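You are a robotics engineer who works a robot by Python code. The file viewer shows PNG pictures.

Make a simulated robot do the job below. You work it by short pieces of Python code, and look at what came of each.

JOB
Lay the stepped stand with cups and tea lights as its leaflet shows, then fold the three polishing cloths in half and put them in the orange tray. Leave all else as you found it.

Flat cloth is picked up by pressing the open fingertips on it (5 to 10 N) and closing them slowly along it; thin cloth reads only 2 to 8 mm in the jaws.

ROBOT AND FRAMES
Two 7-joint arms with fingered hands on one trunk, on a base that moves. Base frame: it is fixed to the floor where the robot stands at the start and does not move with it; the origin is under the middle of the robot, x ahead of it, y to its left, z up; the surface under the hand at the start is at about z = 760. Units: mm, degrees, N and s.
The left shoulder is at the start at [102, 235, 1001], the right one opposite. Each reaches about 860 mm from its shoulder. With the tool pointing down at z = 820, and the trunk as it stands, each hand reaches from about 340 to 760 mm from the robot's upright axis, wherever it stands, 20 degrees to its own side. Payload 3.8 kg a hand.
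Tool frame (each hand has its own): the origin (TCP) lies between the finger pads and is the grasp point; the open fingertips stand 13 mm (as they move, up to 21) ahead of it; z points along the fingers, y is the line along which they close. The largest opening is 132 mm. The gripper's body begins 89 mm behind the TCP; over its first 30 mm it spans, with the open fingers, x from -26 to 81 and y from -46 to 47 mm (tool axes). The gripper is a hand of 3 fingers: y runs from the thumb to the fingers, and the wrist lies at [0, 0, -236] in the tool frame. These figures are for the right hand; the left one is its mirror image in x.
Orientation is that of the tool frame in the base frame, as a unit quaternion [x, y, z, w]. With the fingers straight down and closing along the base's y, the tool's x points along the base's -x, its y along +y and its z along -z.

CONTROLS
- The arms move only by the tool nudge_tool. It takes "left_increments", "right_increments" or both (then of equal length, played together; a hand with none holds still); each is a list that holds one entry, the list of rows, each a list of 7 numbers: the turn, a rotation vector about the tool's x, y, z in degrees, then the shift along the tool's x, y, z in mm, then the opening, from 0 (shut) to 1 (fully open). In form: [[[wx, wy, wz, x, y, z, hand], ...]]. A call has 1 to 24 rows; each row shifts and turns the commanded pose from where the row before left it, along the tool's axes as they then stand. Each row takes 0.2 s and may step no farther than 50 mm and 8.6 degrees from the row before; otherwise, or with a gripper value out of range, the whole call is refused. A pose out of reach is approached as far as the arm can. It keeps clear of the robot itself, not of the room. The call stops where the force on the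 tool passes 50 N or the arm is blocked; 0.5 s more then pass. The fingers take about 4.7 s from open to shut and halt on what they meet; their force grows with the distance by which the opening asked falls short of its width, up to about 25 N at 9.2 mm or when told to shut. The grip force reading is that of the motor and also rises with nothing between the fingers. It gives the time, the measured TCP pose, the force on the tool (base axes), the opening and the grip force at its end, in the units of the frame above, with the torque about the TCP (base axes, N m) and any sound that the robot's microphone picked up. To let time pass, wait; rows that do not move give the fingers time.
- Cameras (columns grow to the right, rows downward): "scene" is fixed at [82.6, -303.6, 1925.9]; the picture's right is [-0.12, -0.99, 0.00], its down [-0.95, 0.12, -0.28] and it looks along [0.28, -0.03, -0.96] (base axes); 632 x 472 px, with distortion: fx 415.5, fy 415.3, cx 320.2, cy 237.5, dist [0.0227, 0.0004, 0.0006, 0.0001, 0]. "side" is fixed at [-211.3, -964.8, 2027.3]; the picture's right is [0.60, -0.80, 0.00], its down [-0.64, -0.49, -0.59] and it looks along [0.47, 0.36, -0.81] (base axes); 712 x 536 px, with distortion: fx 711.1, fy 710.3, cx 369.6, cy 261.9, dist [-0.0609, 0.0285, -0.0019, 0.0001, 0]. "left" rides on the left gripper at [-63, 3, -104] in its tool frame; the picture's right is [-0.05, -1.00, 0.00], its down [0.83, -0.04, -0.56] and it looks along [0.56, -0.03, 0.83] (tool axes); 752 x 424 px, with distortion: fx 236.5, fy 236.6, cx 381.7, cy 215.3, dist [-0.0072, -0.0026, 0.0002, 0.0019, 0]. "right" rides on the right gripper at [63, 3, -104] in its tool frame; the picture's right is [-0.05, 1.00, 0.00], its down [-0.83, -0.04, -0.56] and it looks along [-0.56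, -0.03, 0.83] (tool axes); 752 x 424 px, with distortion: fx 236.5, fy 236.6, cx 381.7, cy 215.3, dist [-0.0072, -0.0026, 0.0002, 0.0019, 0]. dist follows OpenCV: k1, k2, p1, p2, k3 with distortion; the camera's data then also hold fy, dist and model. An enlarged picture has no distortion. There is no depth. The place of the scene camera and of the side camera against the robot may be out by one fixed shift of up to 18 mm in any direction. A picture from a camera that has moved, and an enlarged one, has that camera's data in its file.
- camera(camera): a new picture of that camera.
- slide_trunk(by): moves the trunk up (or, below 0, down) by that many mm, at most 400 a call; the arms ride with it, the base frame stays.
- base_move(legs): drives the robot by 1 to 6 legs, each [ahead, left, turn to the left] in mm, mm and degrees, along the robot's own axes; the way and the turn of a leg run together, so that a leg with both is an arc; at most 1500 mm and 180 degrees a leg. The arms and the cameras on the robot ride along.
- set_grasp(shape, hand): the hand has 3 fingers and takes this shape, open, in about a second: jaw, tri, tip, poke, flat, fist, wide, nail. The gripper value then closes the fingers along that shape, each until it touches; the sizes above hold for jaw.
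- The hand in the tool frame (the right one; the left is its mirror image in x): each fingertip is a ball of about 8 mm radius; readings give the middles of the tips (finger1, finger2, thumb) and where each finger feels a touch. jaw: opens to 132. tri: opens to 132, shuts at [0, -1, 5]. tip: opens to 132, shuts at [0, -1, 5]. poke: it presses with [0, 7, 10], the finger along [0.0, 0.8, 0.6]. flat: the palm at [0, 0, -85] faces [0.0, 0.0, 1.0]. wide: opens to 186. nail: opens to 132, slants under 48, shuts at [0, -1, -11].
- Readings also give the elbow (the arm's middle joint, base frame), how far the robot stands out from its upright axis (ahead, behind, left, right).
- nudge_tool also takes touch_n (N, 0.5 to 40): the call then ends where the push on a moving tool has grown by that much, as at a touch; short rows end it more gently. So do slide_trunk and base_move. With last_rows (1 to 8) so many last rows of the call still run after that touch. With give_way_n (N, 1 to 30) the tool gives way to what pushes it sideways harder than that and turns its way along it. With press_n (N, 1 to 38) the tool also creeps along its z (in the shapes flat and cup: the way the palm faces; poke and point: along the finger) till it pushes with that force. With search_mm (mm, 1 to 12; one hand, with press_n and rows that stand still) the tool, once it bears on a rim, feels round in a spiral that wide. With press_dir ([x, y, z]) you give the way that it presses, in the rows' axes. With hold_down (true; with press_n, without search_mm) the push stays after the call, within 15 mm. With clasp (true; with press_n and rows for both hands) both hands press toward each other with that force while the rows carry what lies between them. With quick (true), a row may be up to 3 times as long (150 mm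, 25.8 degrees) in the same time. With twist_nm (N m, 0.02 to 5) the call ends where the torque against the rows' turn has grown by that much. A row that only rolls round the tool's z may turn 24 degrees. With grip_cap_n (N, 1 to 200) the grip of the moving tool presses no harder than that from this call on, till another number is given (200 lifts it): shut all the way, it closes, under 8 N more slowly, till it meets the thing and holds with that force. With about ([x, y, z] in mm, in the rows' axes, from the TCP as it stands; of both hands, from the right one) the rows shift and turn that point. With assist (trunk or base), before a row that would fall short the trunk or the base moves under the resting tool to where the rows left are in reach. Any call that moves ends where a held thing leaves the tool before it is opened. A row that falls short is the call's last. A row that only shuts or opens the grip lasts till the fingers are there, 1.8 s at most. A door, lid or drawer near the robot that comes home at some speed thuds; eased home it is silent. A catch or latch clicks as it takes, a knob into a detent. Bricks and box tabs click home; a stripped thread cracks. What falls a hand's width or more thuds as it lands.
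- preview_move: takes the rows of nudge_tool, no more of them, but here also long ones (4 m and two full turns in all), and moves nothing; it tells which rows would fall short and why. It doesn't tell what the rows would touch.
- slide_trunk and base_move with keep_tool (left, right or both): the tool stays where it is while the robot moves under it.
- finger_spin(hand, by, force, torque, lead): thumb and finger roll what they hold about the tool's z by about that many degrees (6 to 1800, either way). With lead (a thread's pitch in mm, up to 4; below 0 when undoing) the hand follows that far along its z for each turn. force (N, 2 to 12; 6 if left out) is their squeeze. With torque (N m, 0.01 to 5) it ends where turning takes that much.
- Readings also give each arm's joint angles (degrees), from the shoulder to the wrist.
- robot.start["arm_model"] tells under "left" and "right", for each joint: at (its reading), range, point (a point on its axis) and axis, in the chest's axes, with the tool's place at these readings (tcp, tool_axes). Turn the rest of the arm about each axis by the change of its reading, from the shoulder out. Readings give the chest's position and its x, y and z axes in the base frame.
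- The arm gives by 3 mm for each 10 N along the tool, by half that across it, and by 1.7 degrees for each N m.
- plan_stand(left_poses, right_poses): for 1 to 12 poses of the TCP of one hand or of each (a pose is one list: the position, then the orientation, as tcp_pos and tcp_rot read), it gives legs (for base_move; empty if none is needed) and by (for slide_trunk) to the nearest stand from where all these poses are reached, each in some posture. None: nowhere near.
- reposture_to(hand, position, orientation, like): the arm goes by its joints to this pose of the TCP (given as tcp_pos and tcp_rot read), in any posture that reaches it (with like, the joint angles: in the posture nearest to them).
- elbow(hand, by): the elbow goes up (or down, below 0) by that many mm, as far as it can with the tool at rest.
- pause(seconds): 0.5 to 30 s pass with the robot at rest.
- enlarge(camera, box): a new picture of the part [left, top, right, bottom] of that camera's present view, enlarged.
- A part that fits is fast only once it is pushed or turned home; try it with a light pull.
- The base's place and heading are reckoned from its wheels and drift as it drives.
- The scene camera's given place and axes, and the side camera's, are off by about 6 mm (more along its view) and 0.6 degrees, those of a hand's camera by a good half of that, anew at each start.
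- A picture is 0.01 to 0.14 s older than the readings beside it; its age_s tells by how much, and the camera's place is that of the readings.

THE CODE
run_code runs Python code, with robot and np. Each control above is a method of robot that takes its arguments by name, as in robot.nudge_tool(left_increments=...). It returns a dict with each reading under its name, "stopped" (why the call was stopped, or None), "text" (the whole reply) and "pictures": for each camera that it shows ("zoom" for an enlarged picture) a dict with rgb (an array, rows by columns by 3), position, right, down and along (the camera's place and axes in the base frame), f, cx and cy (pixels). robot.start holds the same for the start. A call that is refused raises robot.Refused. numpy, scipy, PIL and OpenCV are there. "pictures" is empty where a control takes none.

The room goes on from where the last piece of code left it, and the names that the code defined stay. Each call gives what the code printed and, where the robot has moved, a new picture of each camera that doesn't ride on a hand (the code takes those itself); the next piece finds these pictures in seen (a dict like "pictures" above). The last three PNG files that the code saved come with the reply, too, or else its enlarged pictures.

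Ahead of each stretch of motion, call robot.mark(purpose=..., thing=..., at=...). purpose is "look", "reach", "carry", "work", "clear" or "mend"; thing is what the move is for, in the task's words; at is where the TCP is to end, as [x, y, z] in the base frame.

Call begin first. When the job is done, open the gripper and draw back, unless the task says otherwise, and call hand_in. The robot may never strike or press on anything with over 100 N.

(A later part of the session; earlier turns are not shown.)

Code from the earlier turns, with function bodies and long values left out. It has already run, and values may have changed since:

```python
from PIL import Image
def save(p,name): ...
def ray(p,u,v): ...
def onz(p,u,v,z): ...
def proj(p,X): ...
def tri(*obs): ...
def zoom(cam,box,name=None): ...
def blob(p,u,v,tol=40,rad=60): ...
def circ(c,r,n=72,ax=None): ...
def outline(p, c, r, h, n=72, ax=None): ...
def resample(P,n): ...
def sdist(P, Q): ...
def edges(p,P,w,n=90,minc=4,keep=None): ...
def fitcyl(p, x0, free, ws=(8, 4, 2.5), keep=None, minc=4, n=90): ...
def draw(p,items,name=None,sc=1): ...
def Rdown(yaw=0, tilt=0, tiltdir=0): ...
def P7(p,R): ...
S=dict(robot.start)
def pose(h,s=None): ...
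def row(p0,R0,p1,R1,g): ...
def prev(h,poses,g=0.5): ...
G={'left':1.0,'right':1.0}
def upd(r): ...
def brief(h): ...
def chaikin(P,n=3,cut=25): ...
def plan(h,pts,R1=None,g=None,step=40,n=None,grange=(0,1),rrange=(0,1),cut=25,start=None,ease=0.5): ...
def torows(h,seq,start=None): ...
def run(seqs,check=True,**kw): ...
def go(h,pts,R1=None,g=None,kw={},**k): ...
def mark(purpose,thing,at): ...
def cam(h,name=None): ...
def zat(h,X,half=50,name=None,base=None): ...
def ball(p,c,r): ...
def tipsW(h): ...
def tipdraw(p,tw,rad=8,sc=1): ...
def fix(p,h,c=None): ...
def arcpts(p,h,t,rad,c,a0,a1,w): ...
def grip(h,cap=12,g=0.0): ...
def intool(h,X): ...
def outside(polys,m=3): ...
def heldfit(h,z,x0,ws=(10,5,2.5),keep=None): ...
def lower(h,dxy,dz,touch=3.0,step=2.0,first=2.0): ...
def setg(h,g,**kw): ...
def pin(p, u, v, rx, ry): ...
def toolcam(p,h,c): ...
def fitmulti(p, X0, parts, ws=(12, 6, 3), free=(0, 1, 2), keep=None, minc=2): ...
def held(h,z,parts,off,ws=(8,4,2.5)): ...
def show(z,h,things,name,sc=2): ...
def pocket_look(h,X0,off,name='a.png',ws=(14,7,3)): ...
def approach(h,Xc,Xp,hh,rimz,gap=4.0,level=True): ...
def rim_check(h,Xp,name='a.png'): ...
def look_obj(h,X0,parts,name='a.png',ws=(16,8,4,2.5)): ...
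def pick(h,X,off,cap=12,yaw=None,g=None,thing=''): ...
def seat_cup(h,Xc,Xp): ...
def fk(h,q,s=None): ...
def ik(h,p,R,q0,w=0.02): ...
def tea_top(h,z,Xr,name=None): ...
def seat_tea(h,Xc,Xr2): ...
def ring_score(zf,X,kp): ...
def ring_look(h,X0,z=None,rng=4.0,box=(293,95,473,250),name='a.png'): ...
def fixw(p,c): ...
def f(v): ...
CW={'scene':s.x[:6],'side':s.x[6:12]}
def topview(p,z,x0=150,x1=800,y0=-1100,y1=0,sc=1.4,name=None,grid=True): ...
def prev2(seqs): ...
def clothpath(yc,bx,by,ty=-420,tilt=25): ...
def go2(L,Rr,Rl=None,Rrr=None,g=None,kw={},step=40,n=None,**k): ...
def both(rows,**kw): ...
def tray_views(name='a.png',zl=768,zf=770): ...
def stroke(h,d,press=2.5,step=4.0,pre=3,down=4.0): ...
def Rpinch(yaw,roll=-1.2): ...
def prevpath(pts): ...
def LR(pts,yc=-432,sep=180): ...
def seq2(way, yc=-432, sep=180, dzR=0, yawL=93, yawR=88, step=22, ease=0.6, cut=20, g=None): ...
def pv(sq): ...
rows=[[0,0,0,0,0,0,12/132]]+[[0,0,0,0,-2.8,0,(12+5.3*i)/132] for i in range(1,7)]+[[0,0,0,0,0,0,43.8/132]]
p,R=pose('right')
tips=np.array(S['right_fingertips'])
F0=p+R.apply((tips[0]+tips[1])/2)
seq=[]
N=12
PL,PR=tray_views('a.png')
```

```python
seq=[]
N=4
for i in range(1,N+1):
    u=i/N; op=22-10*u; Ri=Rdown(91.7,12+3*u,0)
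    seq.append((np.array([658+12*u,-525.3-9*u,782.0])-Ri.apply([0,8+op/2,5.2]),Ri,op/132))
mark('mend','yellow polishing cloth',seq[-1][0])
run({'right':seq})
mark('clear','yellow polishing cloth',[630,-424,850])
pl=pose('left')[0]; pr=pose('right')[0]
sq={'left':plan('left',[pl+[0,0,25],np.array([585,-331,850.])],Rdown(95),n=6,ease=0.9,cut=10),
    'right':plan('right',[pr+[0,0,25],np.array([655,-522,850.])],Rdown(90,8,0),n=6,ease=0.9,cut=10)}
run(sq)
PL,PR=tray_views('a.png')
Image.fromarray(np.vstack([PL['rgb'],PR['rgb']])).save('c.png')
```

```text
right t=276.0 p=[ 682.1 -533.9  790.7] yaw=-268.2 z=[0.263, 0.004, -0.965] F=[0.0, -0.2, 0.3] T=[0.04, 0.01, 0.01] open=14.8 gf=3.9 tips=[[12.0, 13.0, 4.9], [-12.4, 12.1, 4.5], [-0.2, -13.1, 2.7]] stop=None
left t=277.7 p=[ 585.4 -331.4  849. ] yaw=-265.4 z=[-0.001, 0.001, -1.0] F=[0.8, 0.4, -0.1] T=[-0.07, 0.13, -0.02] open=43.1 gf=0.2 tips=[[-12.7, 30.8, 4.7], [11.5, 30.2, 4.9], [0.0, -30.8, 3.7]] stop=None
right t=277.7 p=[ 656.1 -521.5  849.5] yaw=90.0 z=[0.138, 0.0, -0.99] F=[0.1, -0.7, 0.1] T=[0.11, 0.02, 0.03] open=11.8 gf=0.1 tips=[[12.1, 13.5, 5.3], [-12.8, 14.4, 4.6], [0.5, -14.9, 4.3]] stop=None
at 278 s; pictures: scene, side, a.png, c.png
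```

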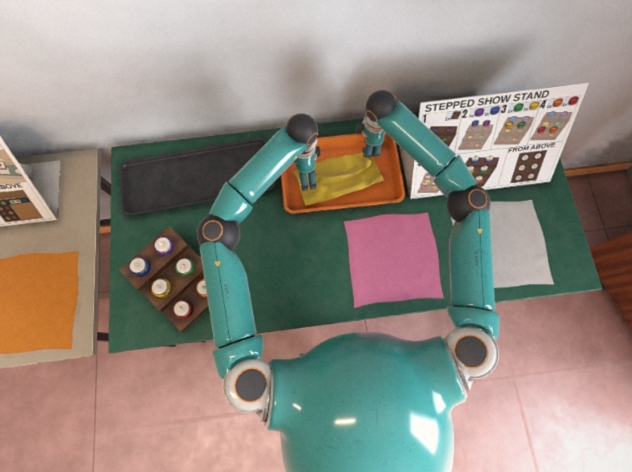

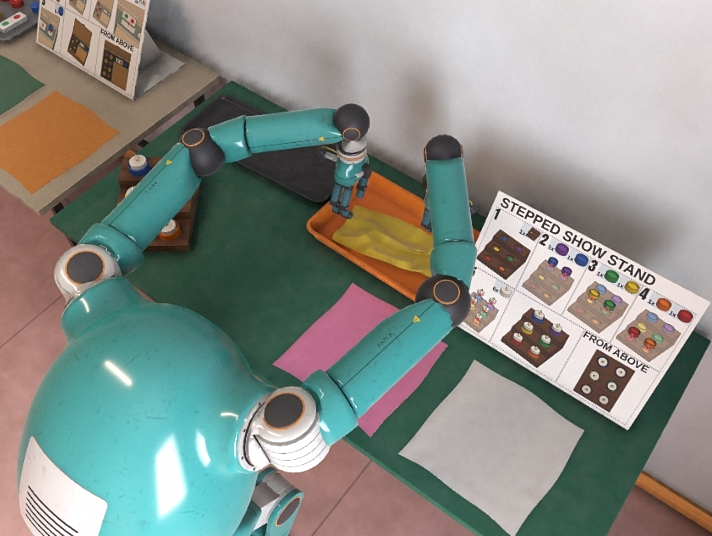

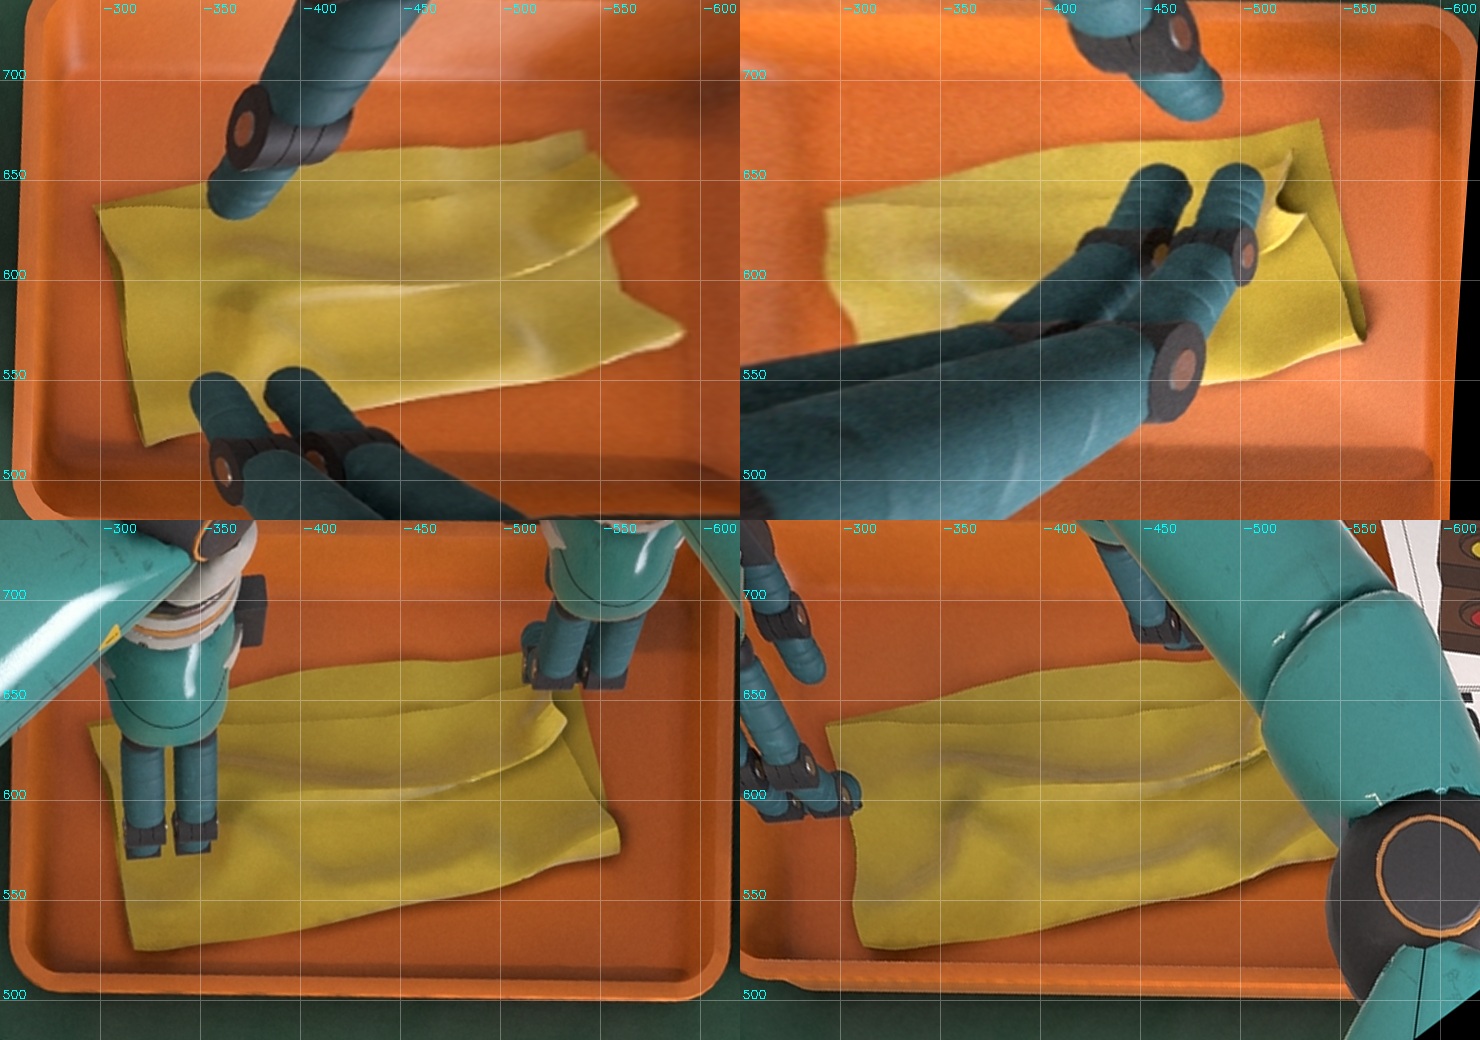

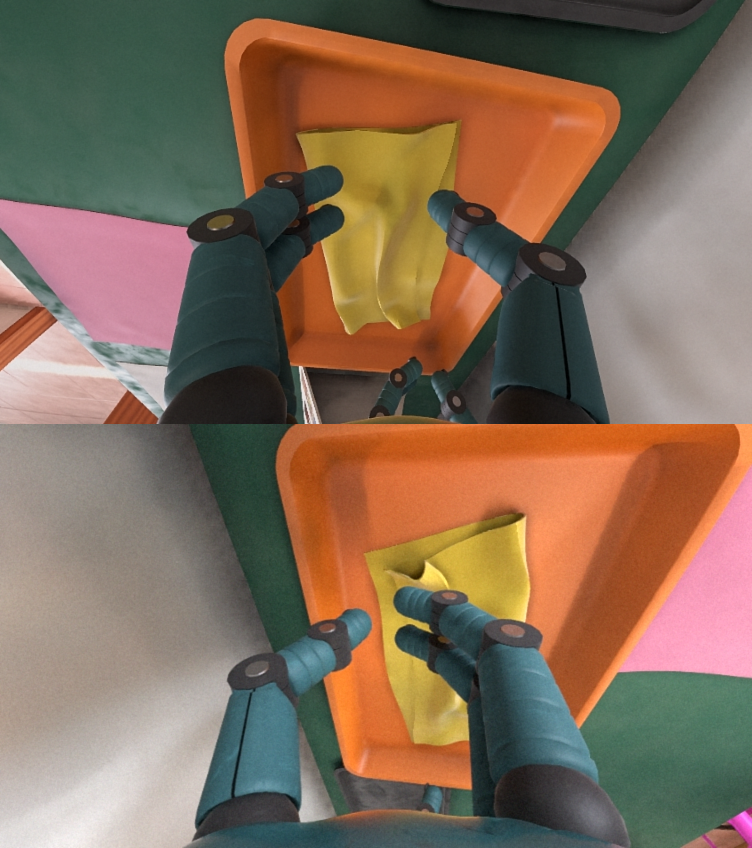

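```python
zr=zoom('right',[345,80,545,215],'a.png'); zr['tcp']=pose('right')
zl=zoom('left',[320,250,460,345],'b.png'); zl['tcp']=pose('left')
zs=zoom('scene',[295,140,395,215],'c.png')
```

```text
at 278 s; pictures: a.png, b.png, c.png
```

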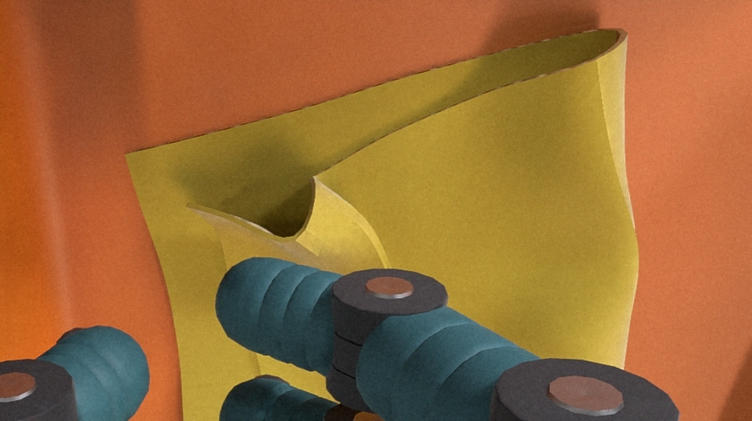

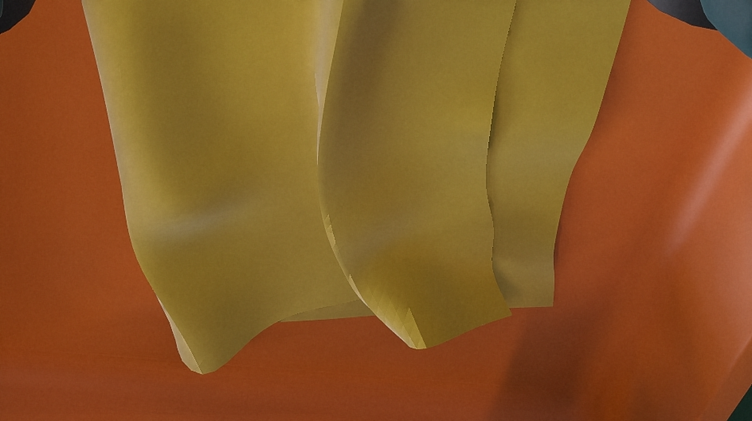

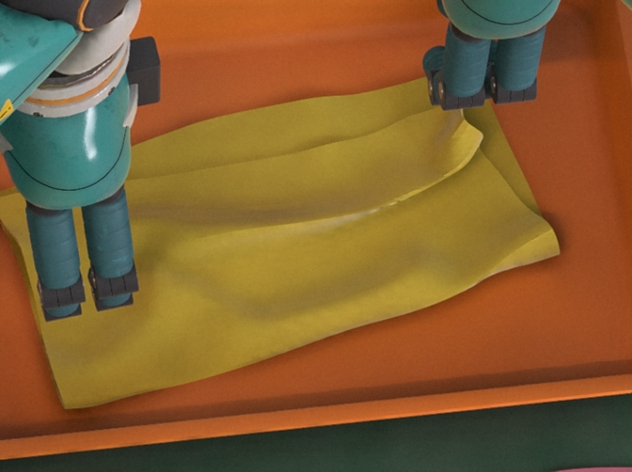

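```python
r_=fix(zr,'right'); l_=fix(zl,'left'); s_=fixw(zs,CW['scene'])
print('corner',tri((r_,188,206),(l_,511,316)))
print('apex',tri((r_,292,238),(l_,418,348),(s_,481,137)))
print('bottom corner',tri((r_,125,153),(l_,553,306)))
for u,v in[(380,130),(410,115),(330,143),(250,161)]: print('edge',onz(s_,u,v,771).round(0))
for u,v in[(440,180),(400,200),(330,219),(250,228)]: print('pleat',onz(s_,u,v,778).round(0))
for u,v in[(380,90),(420,80),(320,98)]: print('bottom edge',onz(s_,u,v,769).round(0))
```

```text
corner (array([ 661.4, -530. ,  780.1]), [1.9, 1.9])
apex (array([ 633. , -527.6,  791.4]), [5.6, 1.9, 4.5])
bottom corner (array([ 678. , -540.2,  769.3]), [2.0, 2.0])
edge [ 648. -484.  771.]
edge [ 654. -500.  771.]
edge [ 644. -460.  771.]
edge [ 640. -420.  771.]
pleat [ 615. -508.  778.]
pleat [ 607. -487.  778.]
pleat [ 601. -453.  778.]
pleat [ 602. -415.  778.]
bottom edge [ 670. -488.  769.]
bottom edge [ 673. -508.  769.]
bottom edge [ 669. -458.  769.]
at 278 s; pictures: none, as the robot has not moved
```

```python
mark('mend','yellow polishing cloth',[628,-505,785])
g=38/132
go('right',[np.array([620,-508,815.]),np.array([618.5,-507,791.])],Rpinch(99,-0.6),g=g,step=12,cut=10,grange=(0,0.6),ease=0.7)
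r=upd(robot.nudge_tool(right_increments=[[[0,0,0,0,0,2,g]]*2+[[0,0,0,0,0,0,g]]*3],press_n=3)); print(brief('right'))
z=zoom('right',[290,90,560,260],'b.png')
```

```text
right t=279.9 p=[ 617.7 -506.9  790.9] yaw=-261.1 z=[-0.014, -0.001, -1.0] F=[-0.1, -0.3, 0.1] T=[0.06, 0.0, 0.0] open=36.7 gf=0.1 tips=[[12.1, 27.0, 5.7], [-12.1, 26.4, 6.3], [-0.8, -27.8, 4.6]] stop=None
right t=281.2 p=[ 618.1 -507.   783.2] yaw=-261.2 z=[-0.011, -0.001, -1.0] F=[-0.4, -0.5, 3.2] T=[0.04, -0.01, 0.01] open=37.5 gf=0.0 tips=[[12.1, 27.0, 5.7], [-12.3, 27.1, 5.3], [-0.8, -27.8, 4.6]] stop=None
at 281 s; pictures: scene, side, b.png
```

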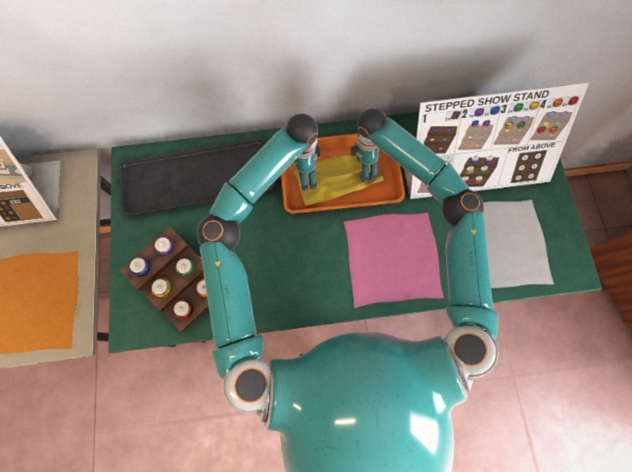

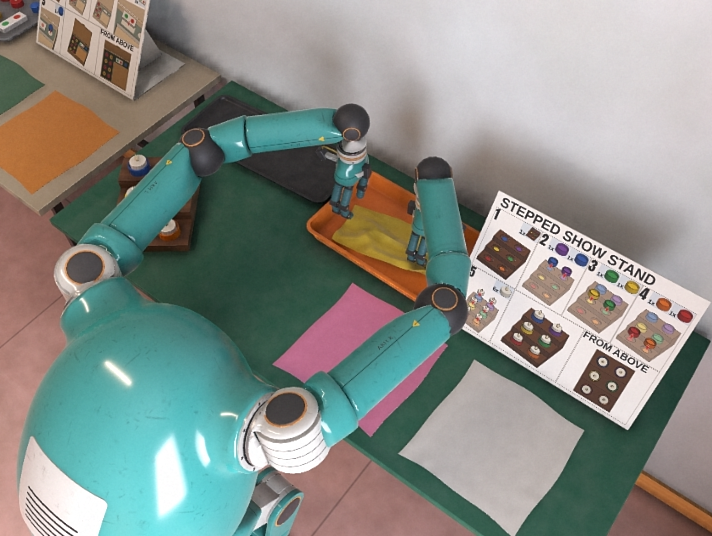

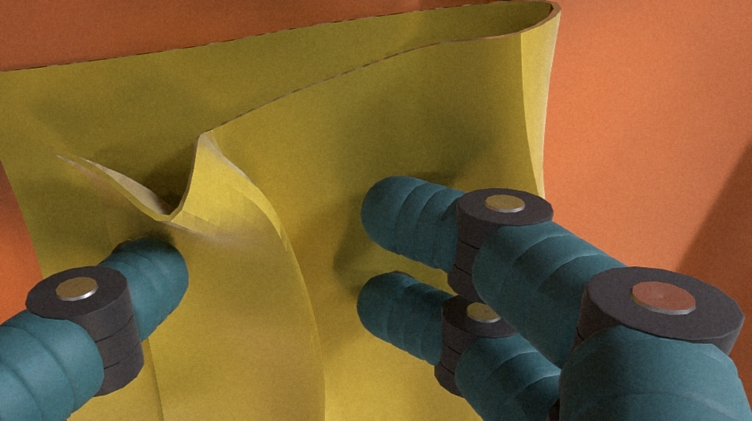

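```python
rows=[[0,0,0,0,-2.1,0,(38+4.2*i)/132] for i in range(1,6)]+[[0,0,0,0,0,0,59/132]]
r=upd(robot.nudge_tool(right_increments=[rows],press_n=3)); G['right']=59/132; print(brief('right'))
PL,PR=tray_views('a.png')
z=zoom('right',[270,90,540,260],'b.png')
```

```text
right t=282.9 p=[ 628.4 -505.9  782. ] yaw=-261.2 z=[-0.013, -0.002, -1.0] F=[0.0, -0.5, 0.4] T=[0.07, 0.07, 0.01] open=43.7 gf=8.2 tips=[[11.8, 28.5, 4.0], [-12.2, 29.3, 4.0], [-0.2, -25.2, 2.4]] stop=None
at 283 s; pictures: scene, side, a.png, b.png
```

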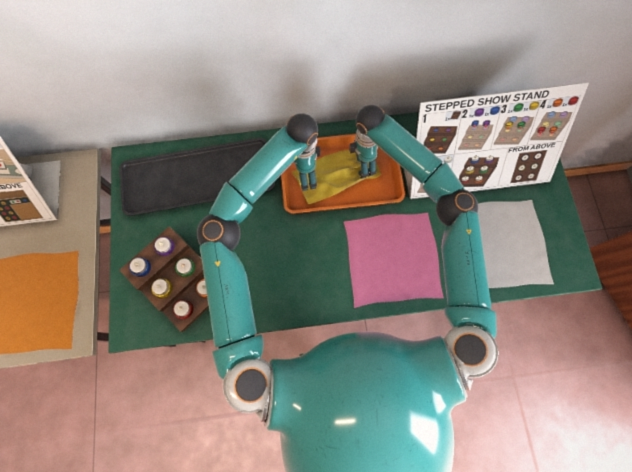

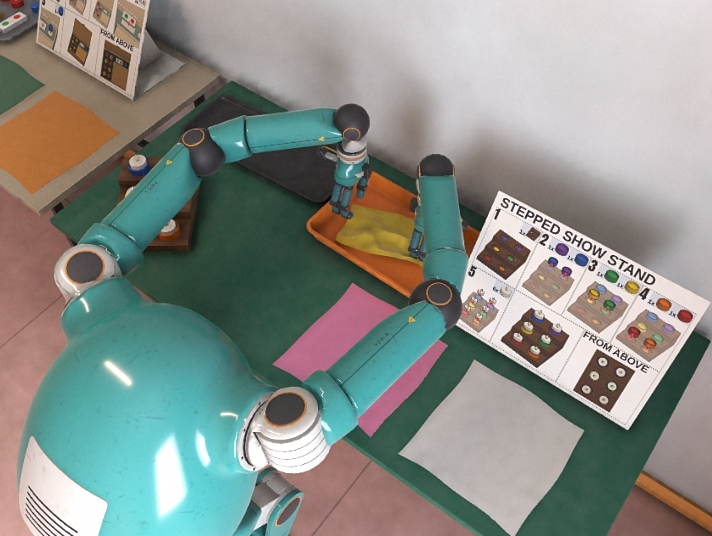

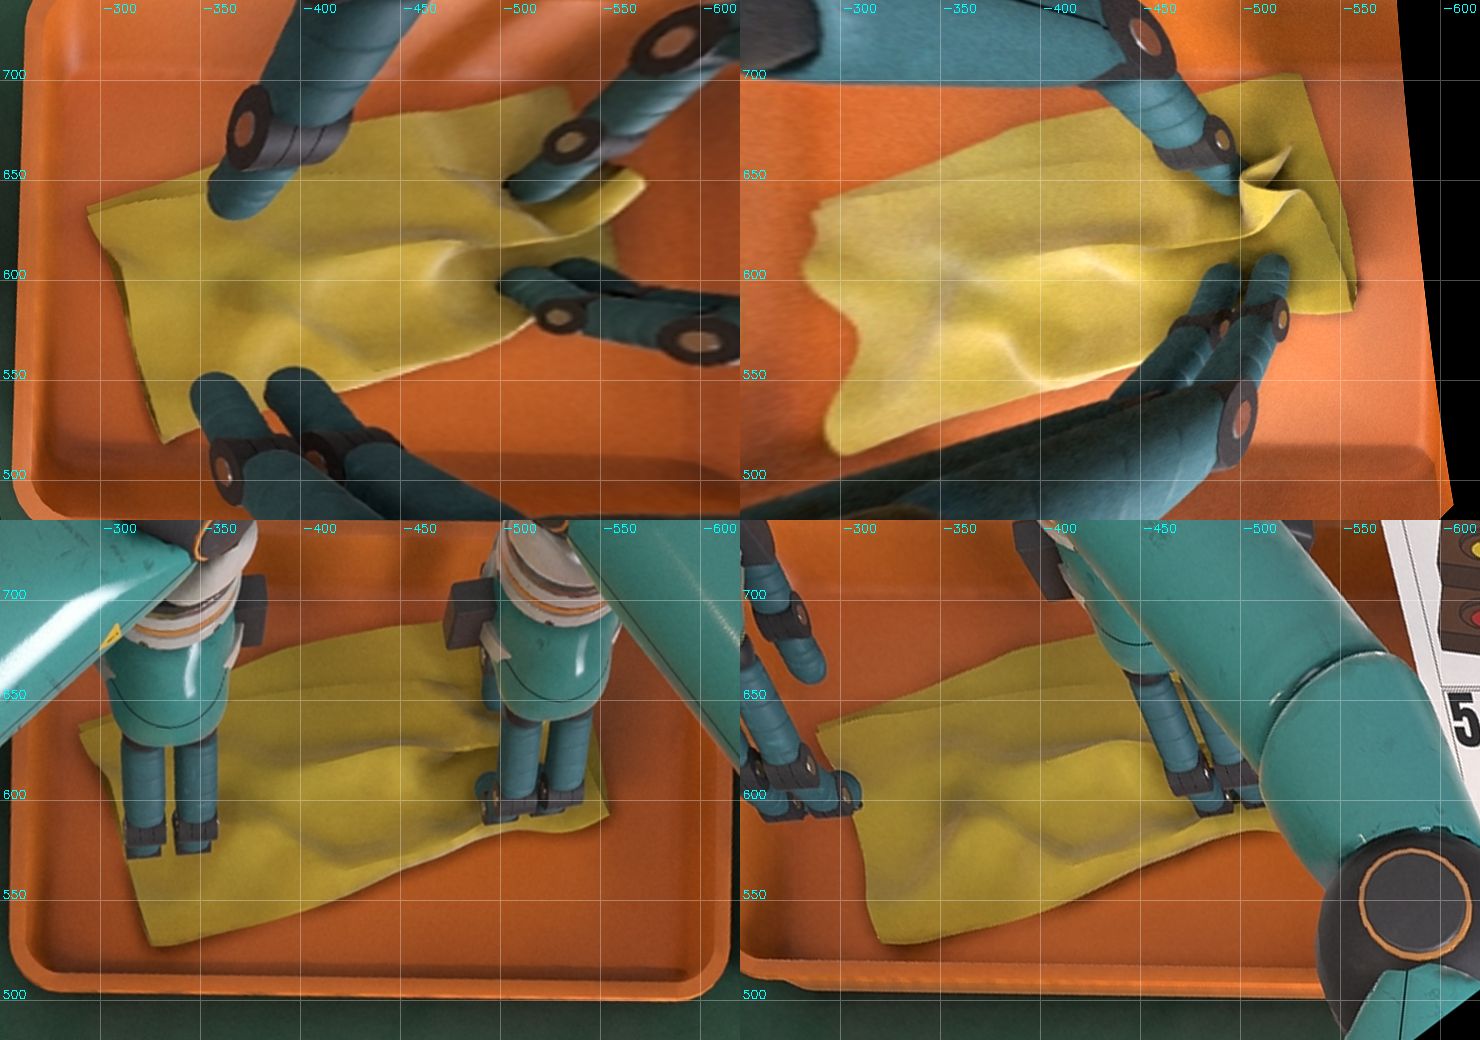

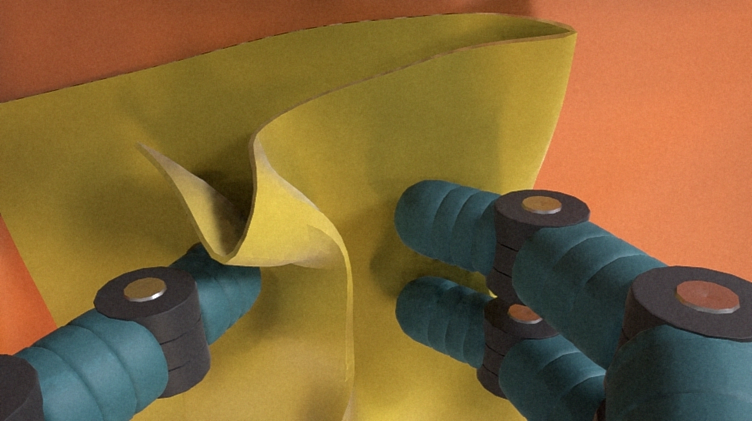

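```python
print(r['text'])
r=upd(robot.pause(seconds=0.5)); print(brief('right'))
z=zoom('right',[270,90,540,260],'b.png')
z=zoom('left',[310,240,470,370],'a.png')
```

```text
time_s: 282.9
left_tcp_pos: [585.4, -331.6, 848.8]
left_tcp_rot: [0.735, -0.678, -0.001, 0.0]
left_ft_force: [0.4, 0.5, 0.0]
left_wrist_torque: [-0.08, 0.06, -0.01]
left_opening: 43.1
left_gripper_force: 0.1
left_shape: jaw
left_fingertips: [[-12.7, 30.8, 4.7], [11.5, 30.2, 4.9], [0.0, -30.8, 3.7]]
left_joint angles: [125.3, 38.8, -71.4, 62.5, -86.8, 98.1, 56.3]
left_elbow: [379.9, -119.8, 1042.1]
right_tcp_pos: [628.4, -505.9, 782.0]
right_tcp_rot: [0.759, -0.651, -0.004, 0.005]
right_ft_force: [0.0, -0.5, 0.4]
right_wrist_torque: [0.07, 0.07, 0.01]
right_opening: 43.7
right_gripper_force: 8.2
right_shape: jaw
right_fingertips: [[11.8, 28.5, 4.0], [-12.2, 29.3, 4.0], [-0.2, -25.2, 2.4]]
right_joint angles: [116.8, 39.8, -68.0, 53.4, 86.1, -94.9, -149.4]
right_elbow: [382.8, -671.0, 999.0]
right joints allow a turn about the tool's z of: [320.0, -20.0]
trunk travel left (down, up): [-295.0, 187.0]
robot x, y, heading: [-42.6, -387.1, 0.2]
stands out: [740.0, 290.0, 340.0, 360.0]
chest position: [14.2, -388.8, 997.7]
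chest axes: [[0.8408, 0.0052, -0.5413], [-0.0061, 1.0, 0.0], [0.5413, 0.0033, 0.8408]]
right t=283.9 p=[ 628.1 -505.5  782.4] yaw=-261.2 z=[-0.013, -0.002, -1.0] F=[-0.1, -0.3, 2.4] T=[0.0, 0.05, 0.02] open=32.8 gf=0.7 tips=[[11.9, 23.9, 5.4], [-11.8, 23.9, 4.7], [-0.1, -24.0, 3.1]] stop=None
at 284 s; pictures: scene, side, b.png, a.png
```

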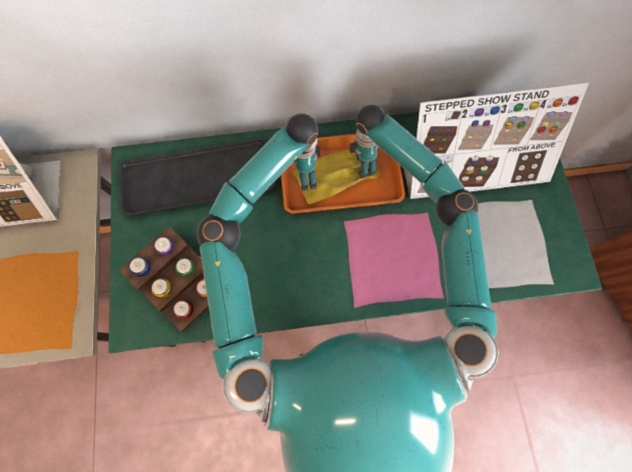

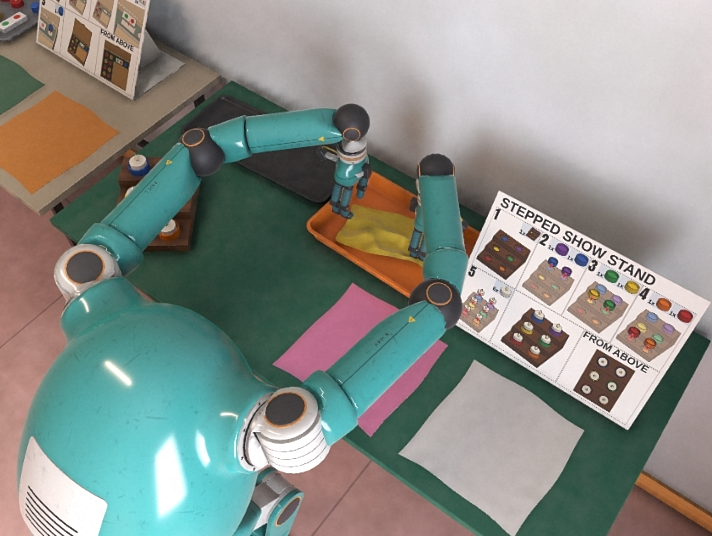

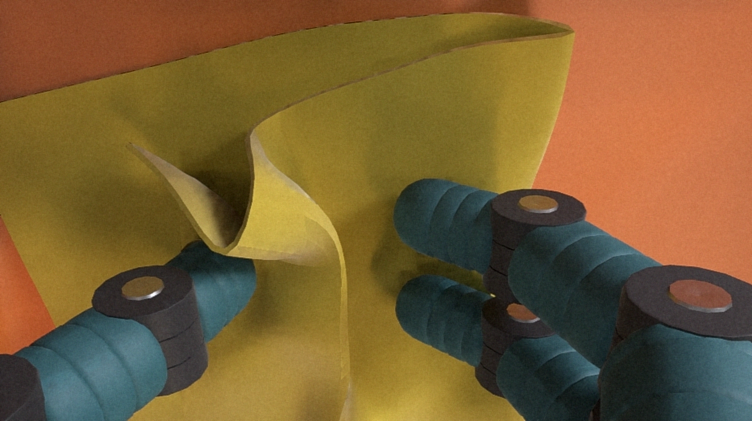

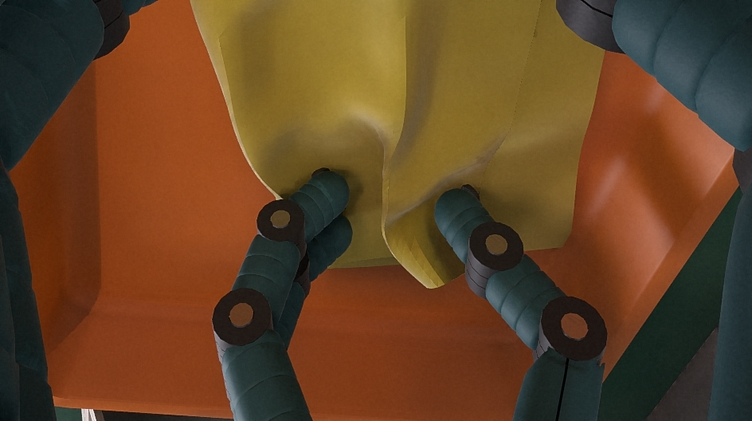

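```python
mark('mend','yellow polishing cloth',pose('right')[0])
r=setg('right',62/132)
r=upd(robot.pause(seconds=0.5)); print(brief('right'))
PL,PR=tray_views('a.png')
z=zoom('right',[270,90,540,260],'b.png')
```

```text
right t=285.2 p=[ 628.  -505.3  782.5] yaw=-261.2 z=[-0.013, -0.002, -1.0] F=[-0.2, 0.1, 3.2] T=[-0.03, -0.07, 0.01] open=59.9 gf=10.8 tips=[[12.0, 37.7, 4.8], [-11.9, 39.0, 5.4], [-0.4, -37.9, 3.5]] stop=None
right t=286.0 p=[ 627.8 -505.5  782.2] yaw=-261.2 z=[-0.014, -0.001, -1.0] F=[-0.7, -0.4, 2.9] T=[0.0, 0.03, 0.01] open=39.8 gf=1.8 tips=[[12.1, 27.2, 4.8], [-12.1, 26.9, 4.7], [-0.3, -26.2, 3.0]] stop=None
at 286 s; pictures: scene, side, a.png, b.png
```

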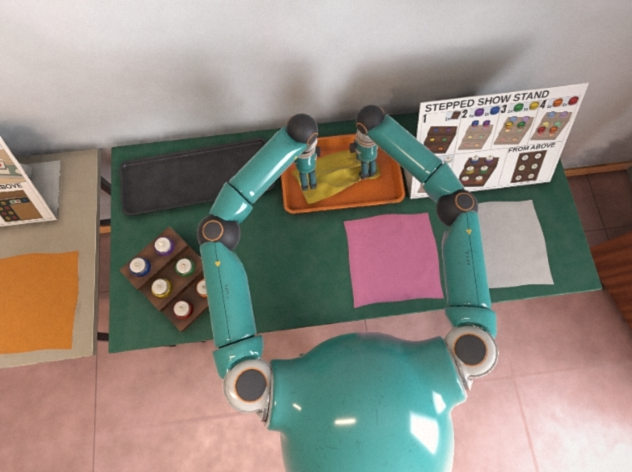

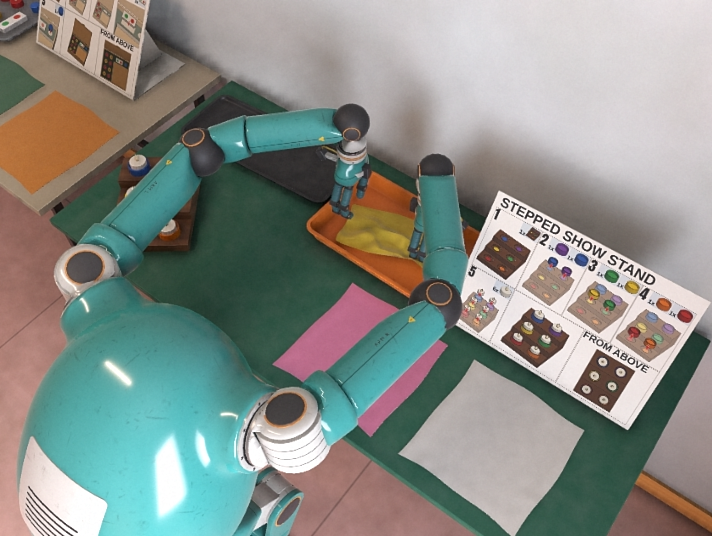

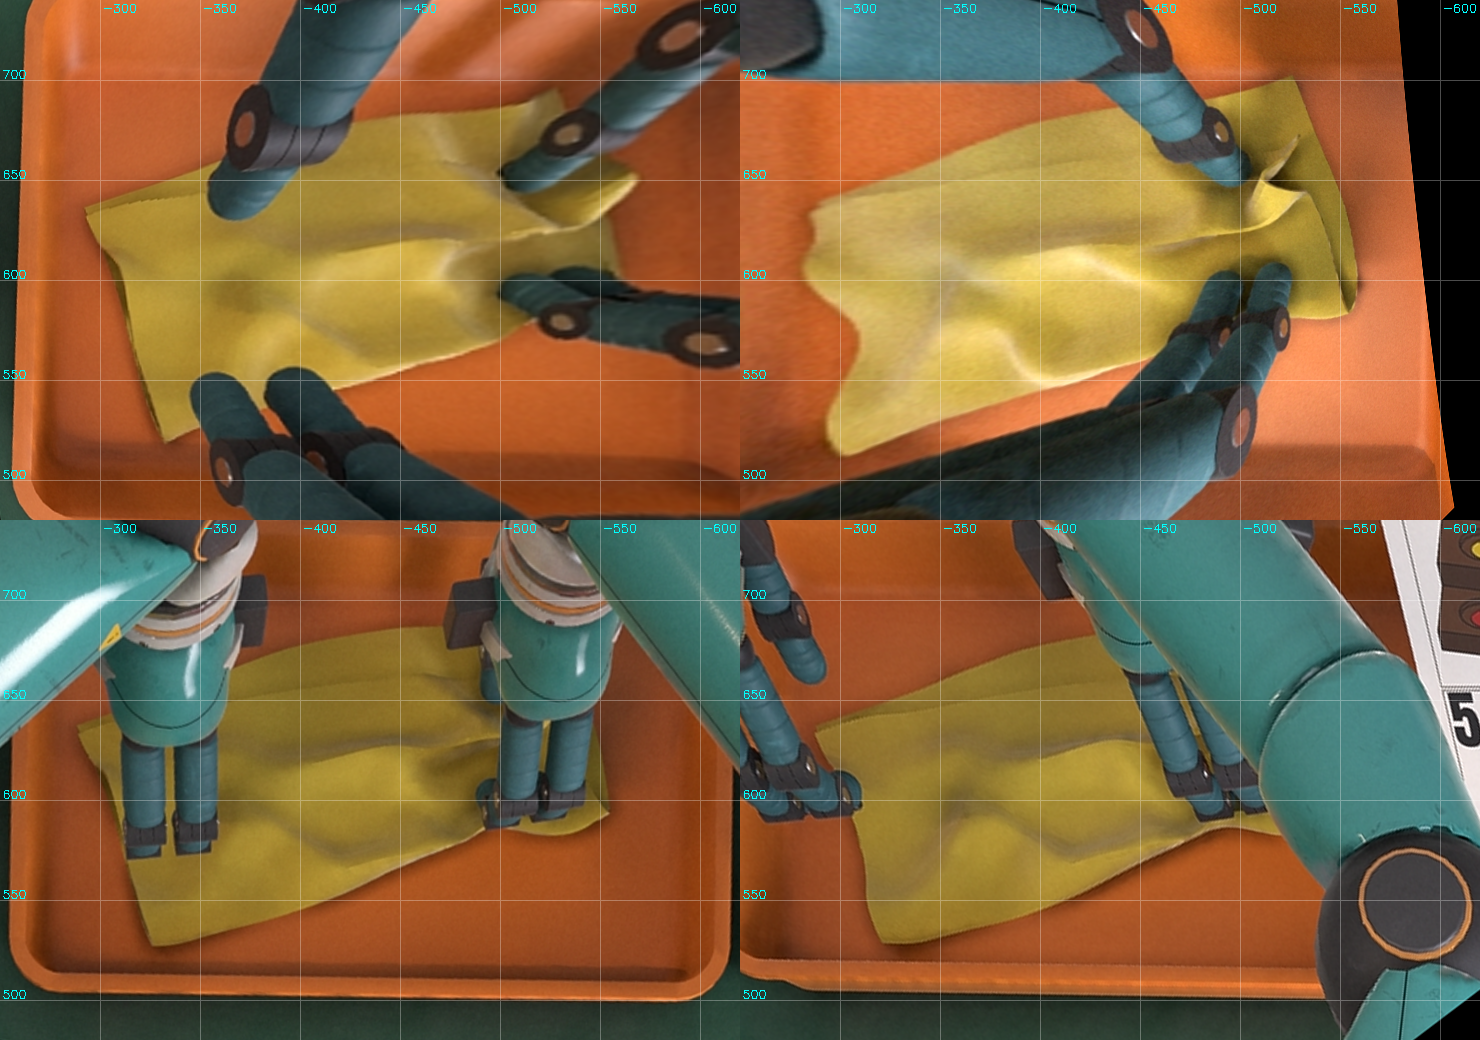

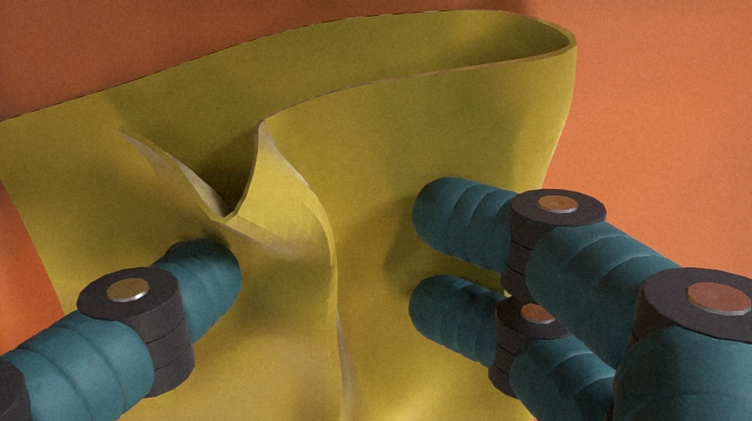

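```python
g=40/132
mark('mend','yellow polishing cloth',[601,-511,783])
rows=[[0,0,0,0,d,0,g] for d in (3,5,6,6,5,3)]
r=upd(robot.nudge_tool(right_increments=[rows],press_n=3)); G['right']=g; print(brief('right'))
mark('mend','yellow polishing cloth',[628,-524,825])
p=pose('right')[0]
go('right',[p+[0,0,38],np.array([626,-522,828.])],Rdown(12),g=32/132,step=25,cut=8,rrange=(0.3,1),grange=(0.3,1),ease=0.0)
PL,PR=tray_views('a.png')
zr=zoom('right',[270,70,500,230],'b.png'); zr['tcp']=pose('right')
zl=zoom('left',[310,240,470,370],'c.png'); zl['tcp']=pose('left')
```

```text
right t=287.7 p=[ 600.8 -509.6  782.6] yaw=-261.2 z=[-0.01, -0.002, -1.0] F=[0.6, -0.1, 3.0] T=[0.02, 0.03, 0.01] open=40.9 gf=0.2 tips=[[11.6, 28.8, 5.1], [-13.3, 27.6, 4.8], [0.1, -29.1, 3.5]] stop=None
right t=291.6 p=[ 626.  -521.5  826.3] yaw=12.2 z=[-0.004, -0.0, -1.0] F=[-0.4, 0.0, -0.1] T=[0.02, -0.08, 0.0] open=33.0 gf=0.1 tips=[[11.4, 23.6, 5.8], [-11.8, 23.6, 4.9], [1.2, -26.7, 4.1]] stop=None
at 292 s; pictures: scene, side, a.png, b.png, c.png
```

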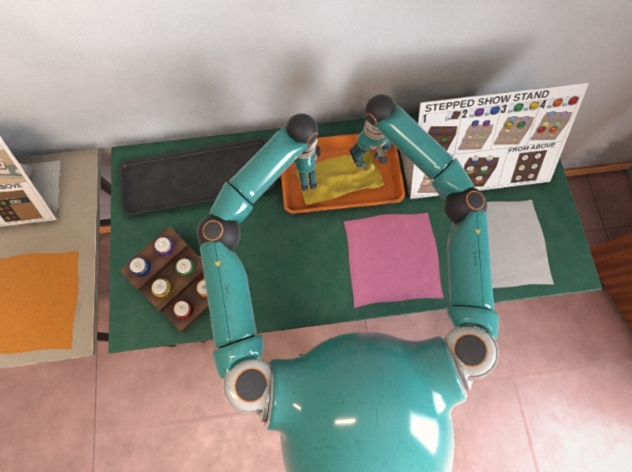

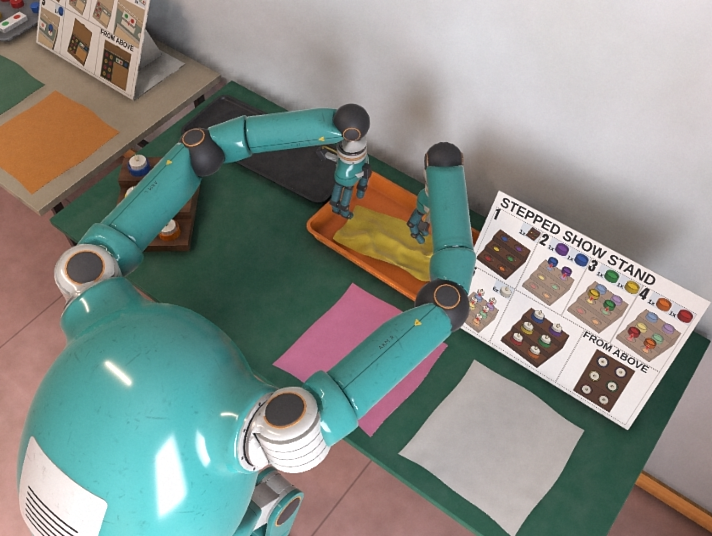

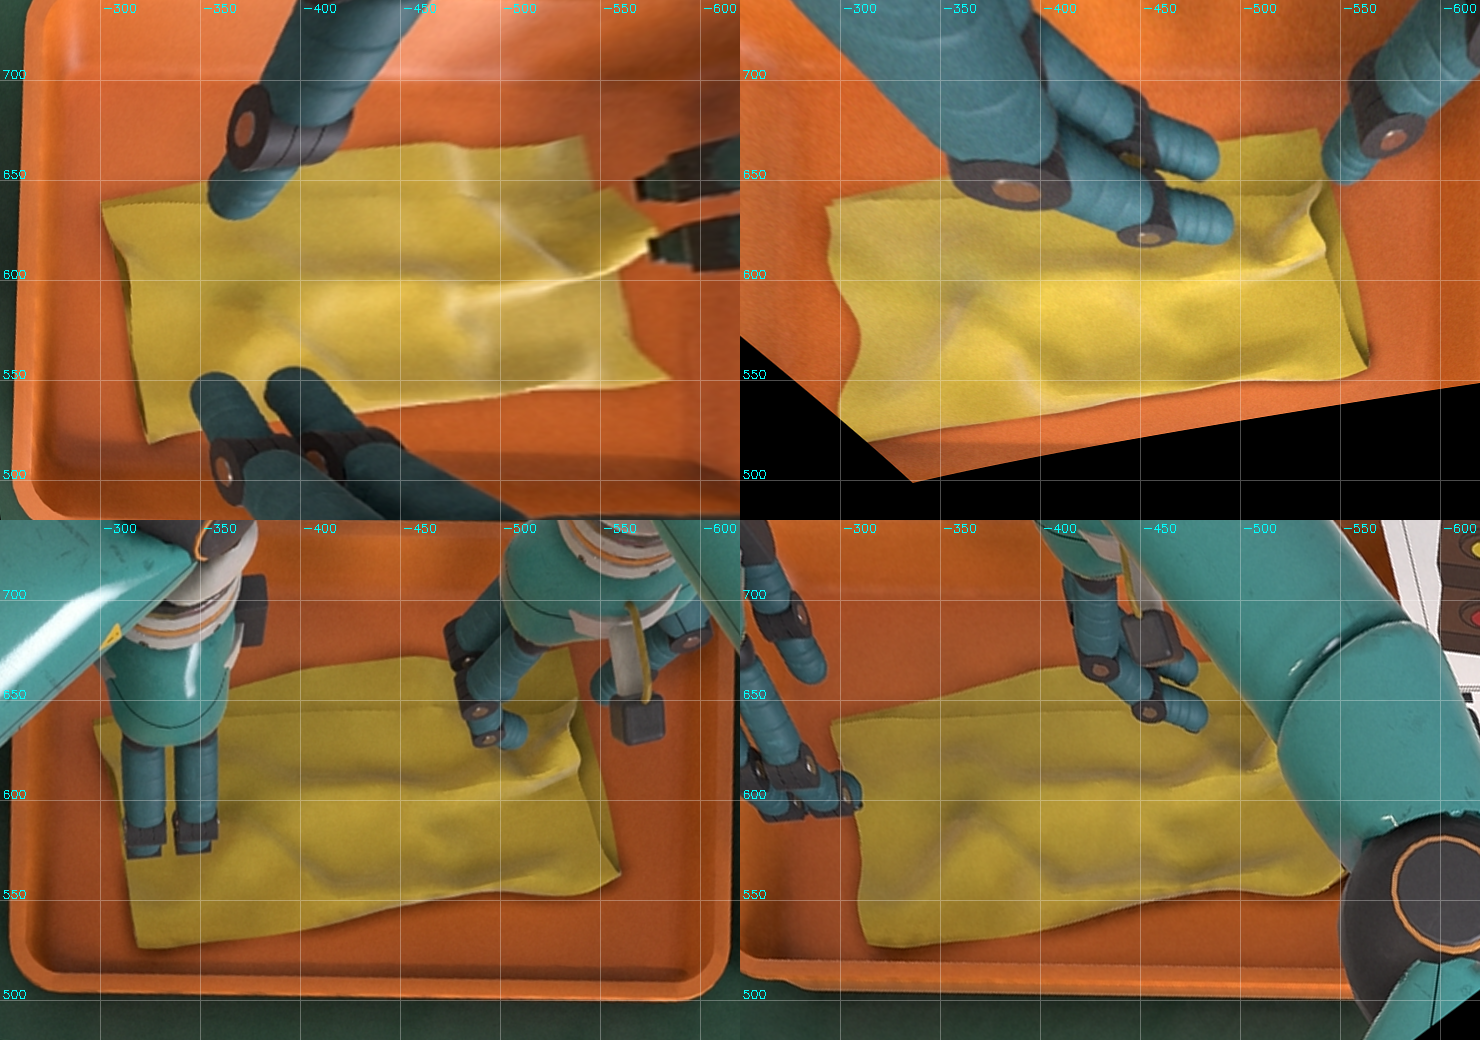

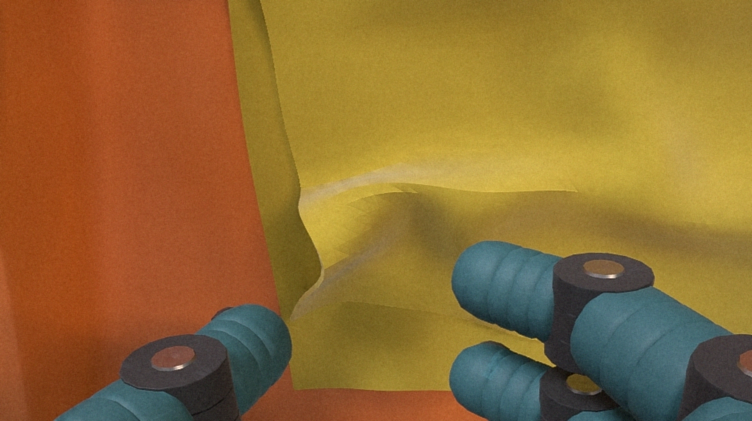

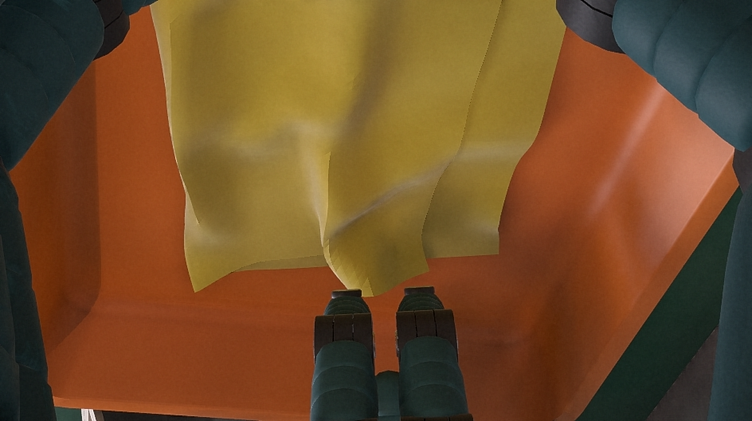

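```python
r_=fix(zr,'right'); l_=fix(zl,'left')
print('corner',tri((r_,291,320),(l_,429,271)))
print('apex',tri((r_,322,272),(l_,368,296)))
mark('mend','yellow polishing cloth',[634,-521,786])
go('right',[np.array([633,-521,803.]),np.array([634,-521,785.5])],Rdown(10),g=34/132,step=14,cut=8,ease=0.8)
z=zoom('right',[290,110,480,250],'a.png')
setg('right',0.0)
r=upd(robot.nudge_tool(right_increments=[[[0,0,0,0,0,0,0.0]]])); print(brief('right'))
z=zoom('right',[290,110,480,250],'b.png')
z=zoom('left',[330,250,450,350],'c.png')
```

```text
corner (array([ 644.6, -540.5,  778.9]), [1.2, 1.2])
apex (array([ 620.2, -533.6,  795.5]), [2.5, 2.5])
right t=293.0 p=[ 634.  -521.7  785.8] yaw=10.3 z=[0.0, -0.002, -1.0] F=[0.1, -0.1, 0.0] T=[0.0, 0.01, 0.01] open=33.9 gf=0.1 tips=[[12.2, 25.0, 4.5], [-12.1, 25.9, 4.9], [1.2, -26.7, 4.1]] stop=None
right t=295.3 p=[ 634.1 -521.6  785.7] yaw=10.3 z=[0.0, -0.002, -1.0] F=[0.1, -0.3, 0.0] T=[0.05, 0.0, 0.03] open=0.0 gf=24.9 tips=[[11.7, 0.5, 5.6], [-12.0, -1.2, 2.8], [0.2, -2.8, 2.1]] stop=None
right t=295.6 p=[ 634.1 -521.6  785.7] yaw=10.3 z=[0.0, -0.002, -1.0] F=[0.4, -0.1, -0.1] T=[0.02, 0.05, 0.03] open=0.0 gf=25.1 tips=[[11.7, 0.5, 5.6], [-12.0, -1.2, 2.8], [-0.5, -1.8, 2.2]] stop=None
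at 296 s; pictures: scene, side, a.png, b.png, c.png
```

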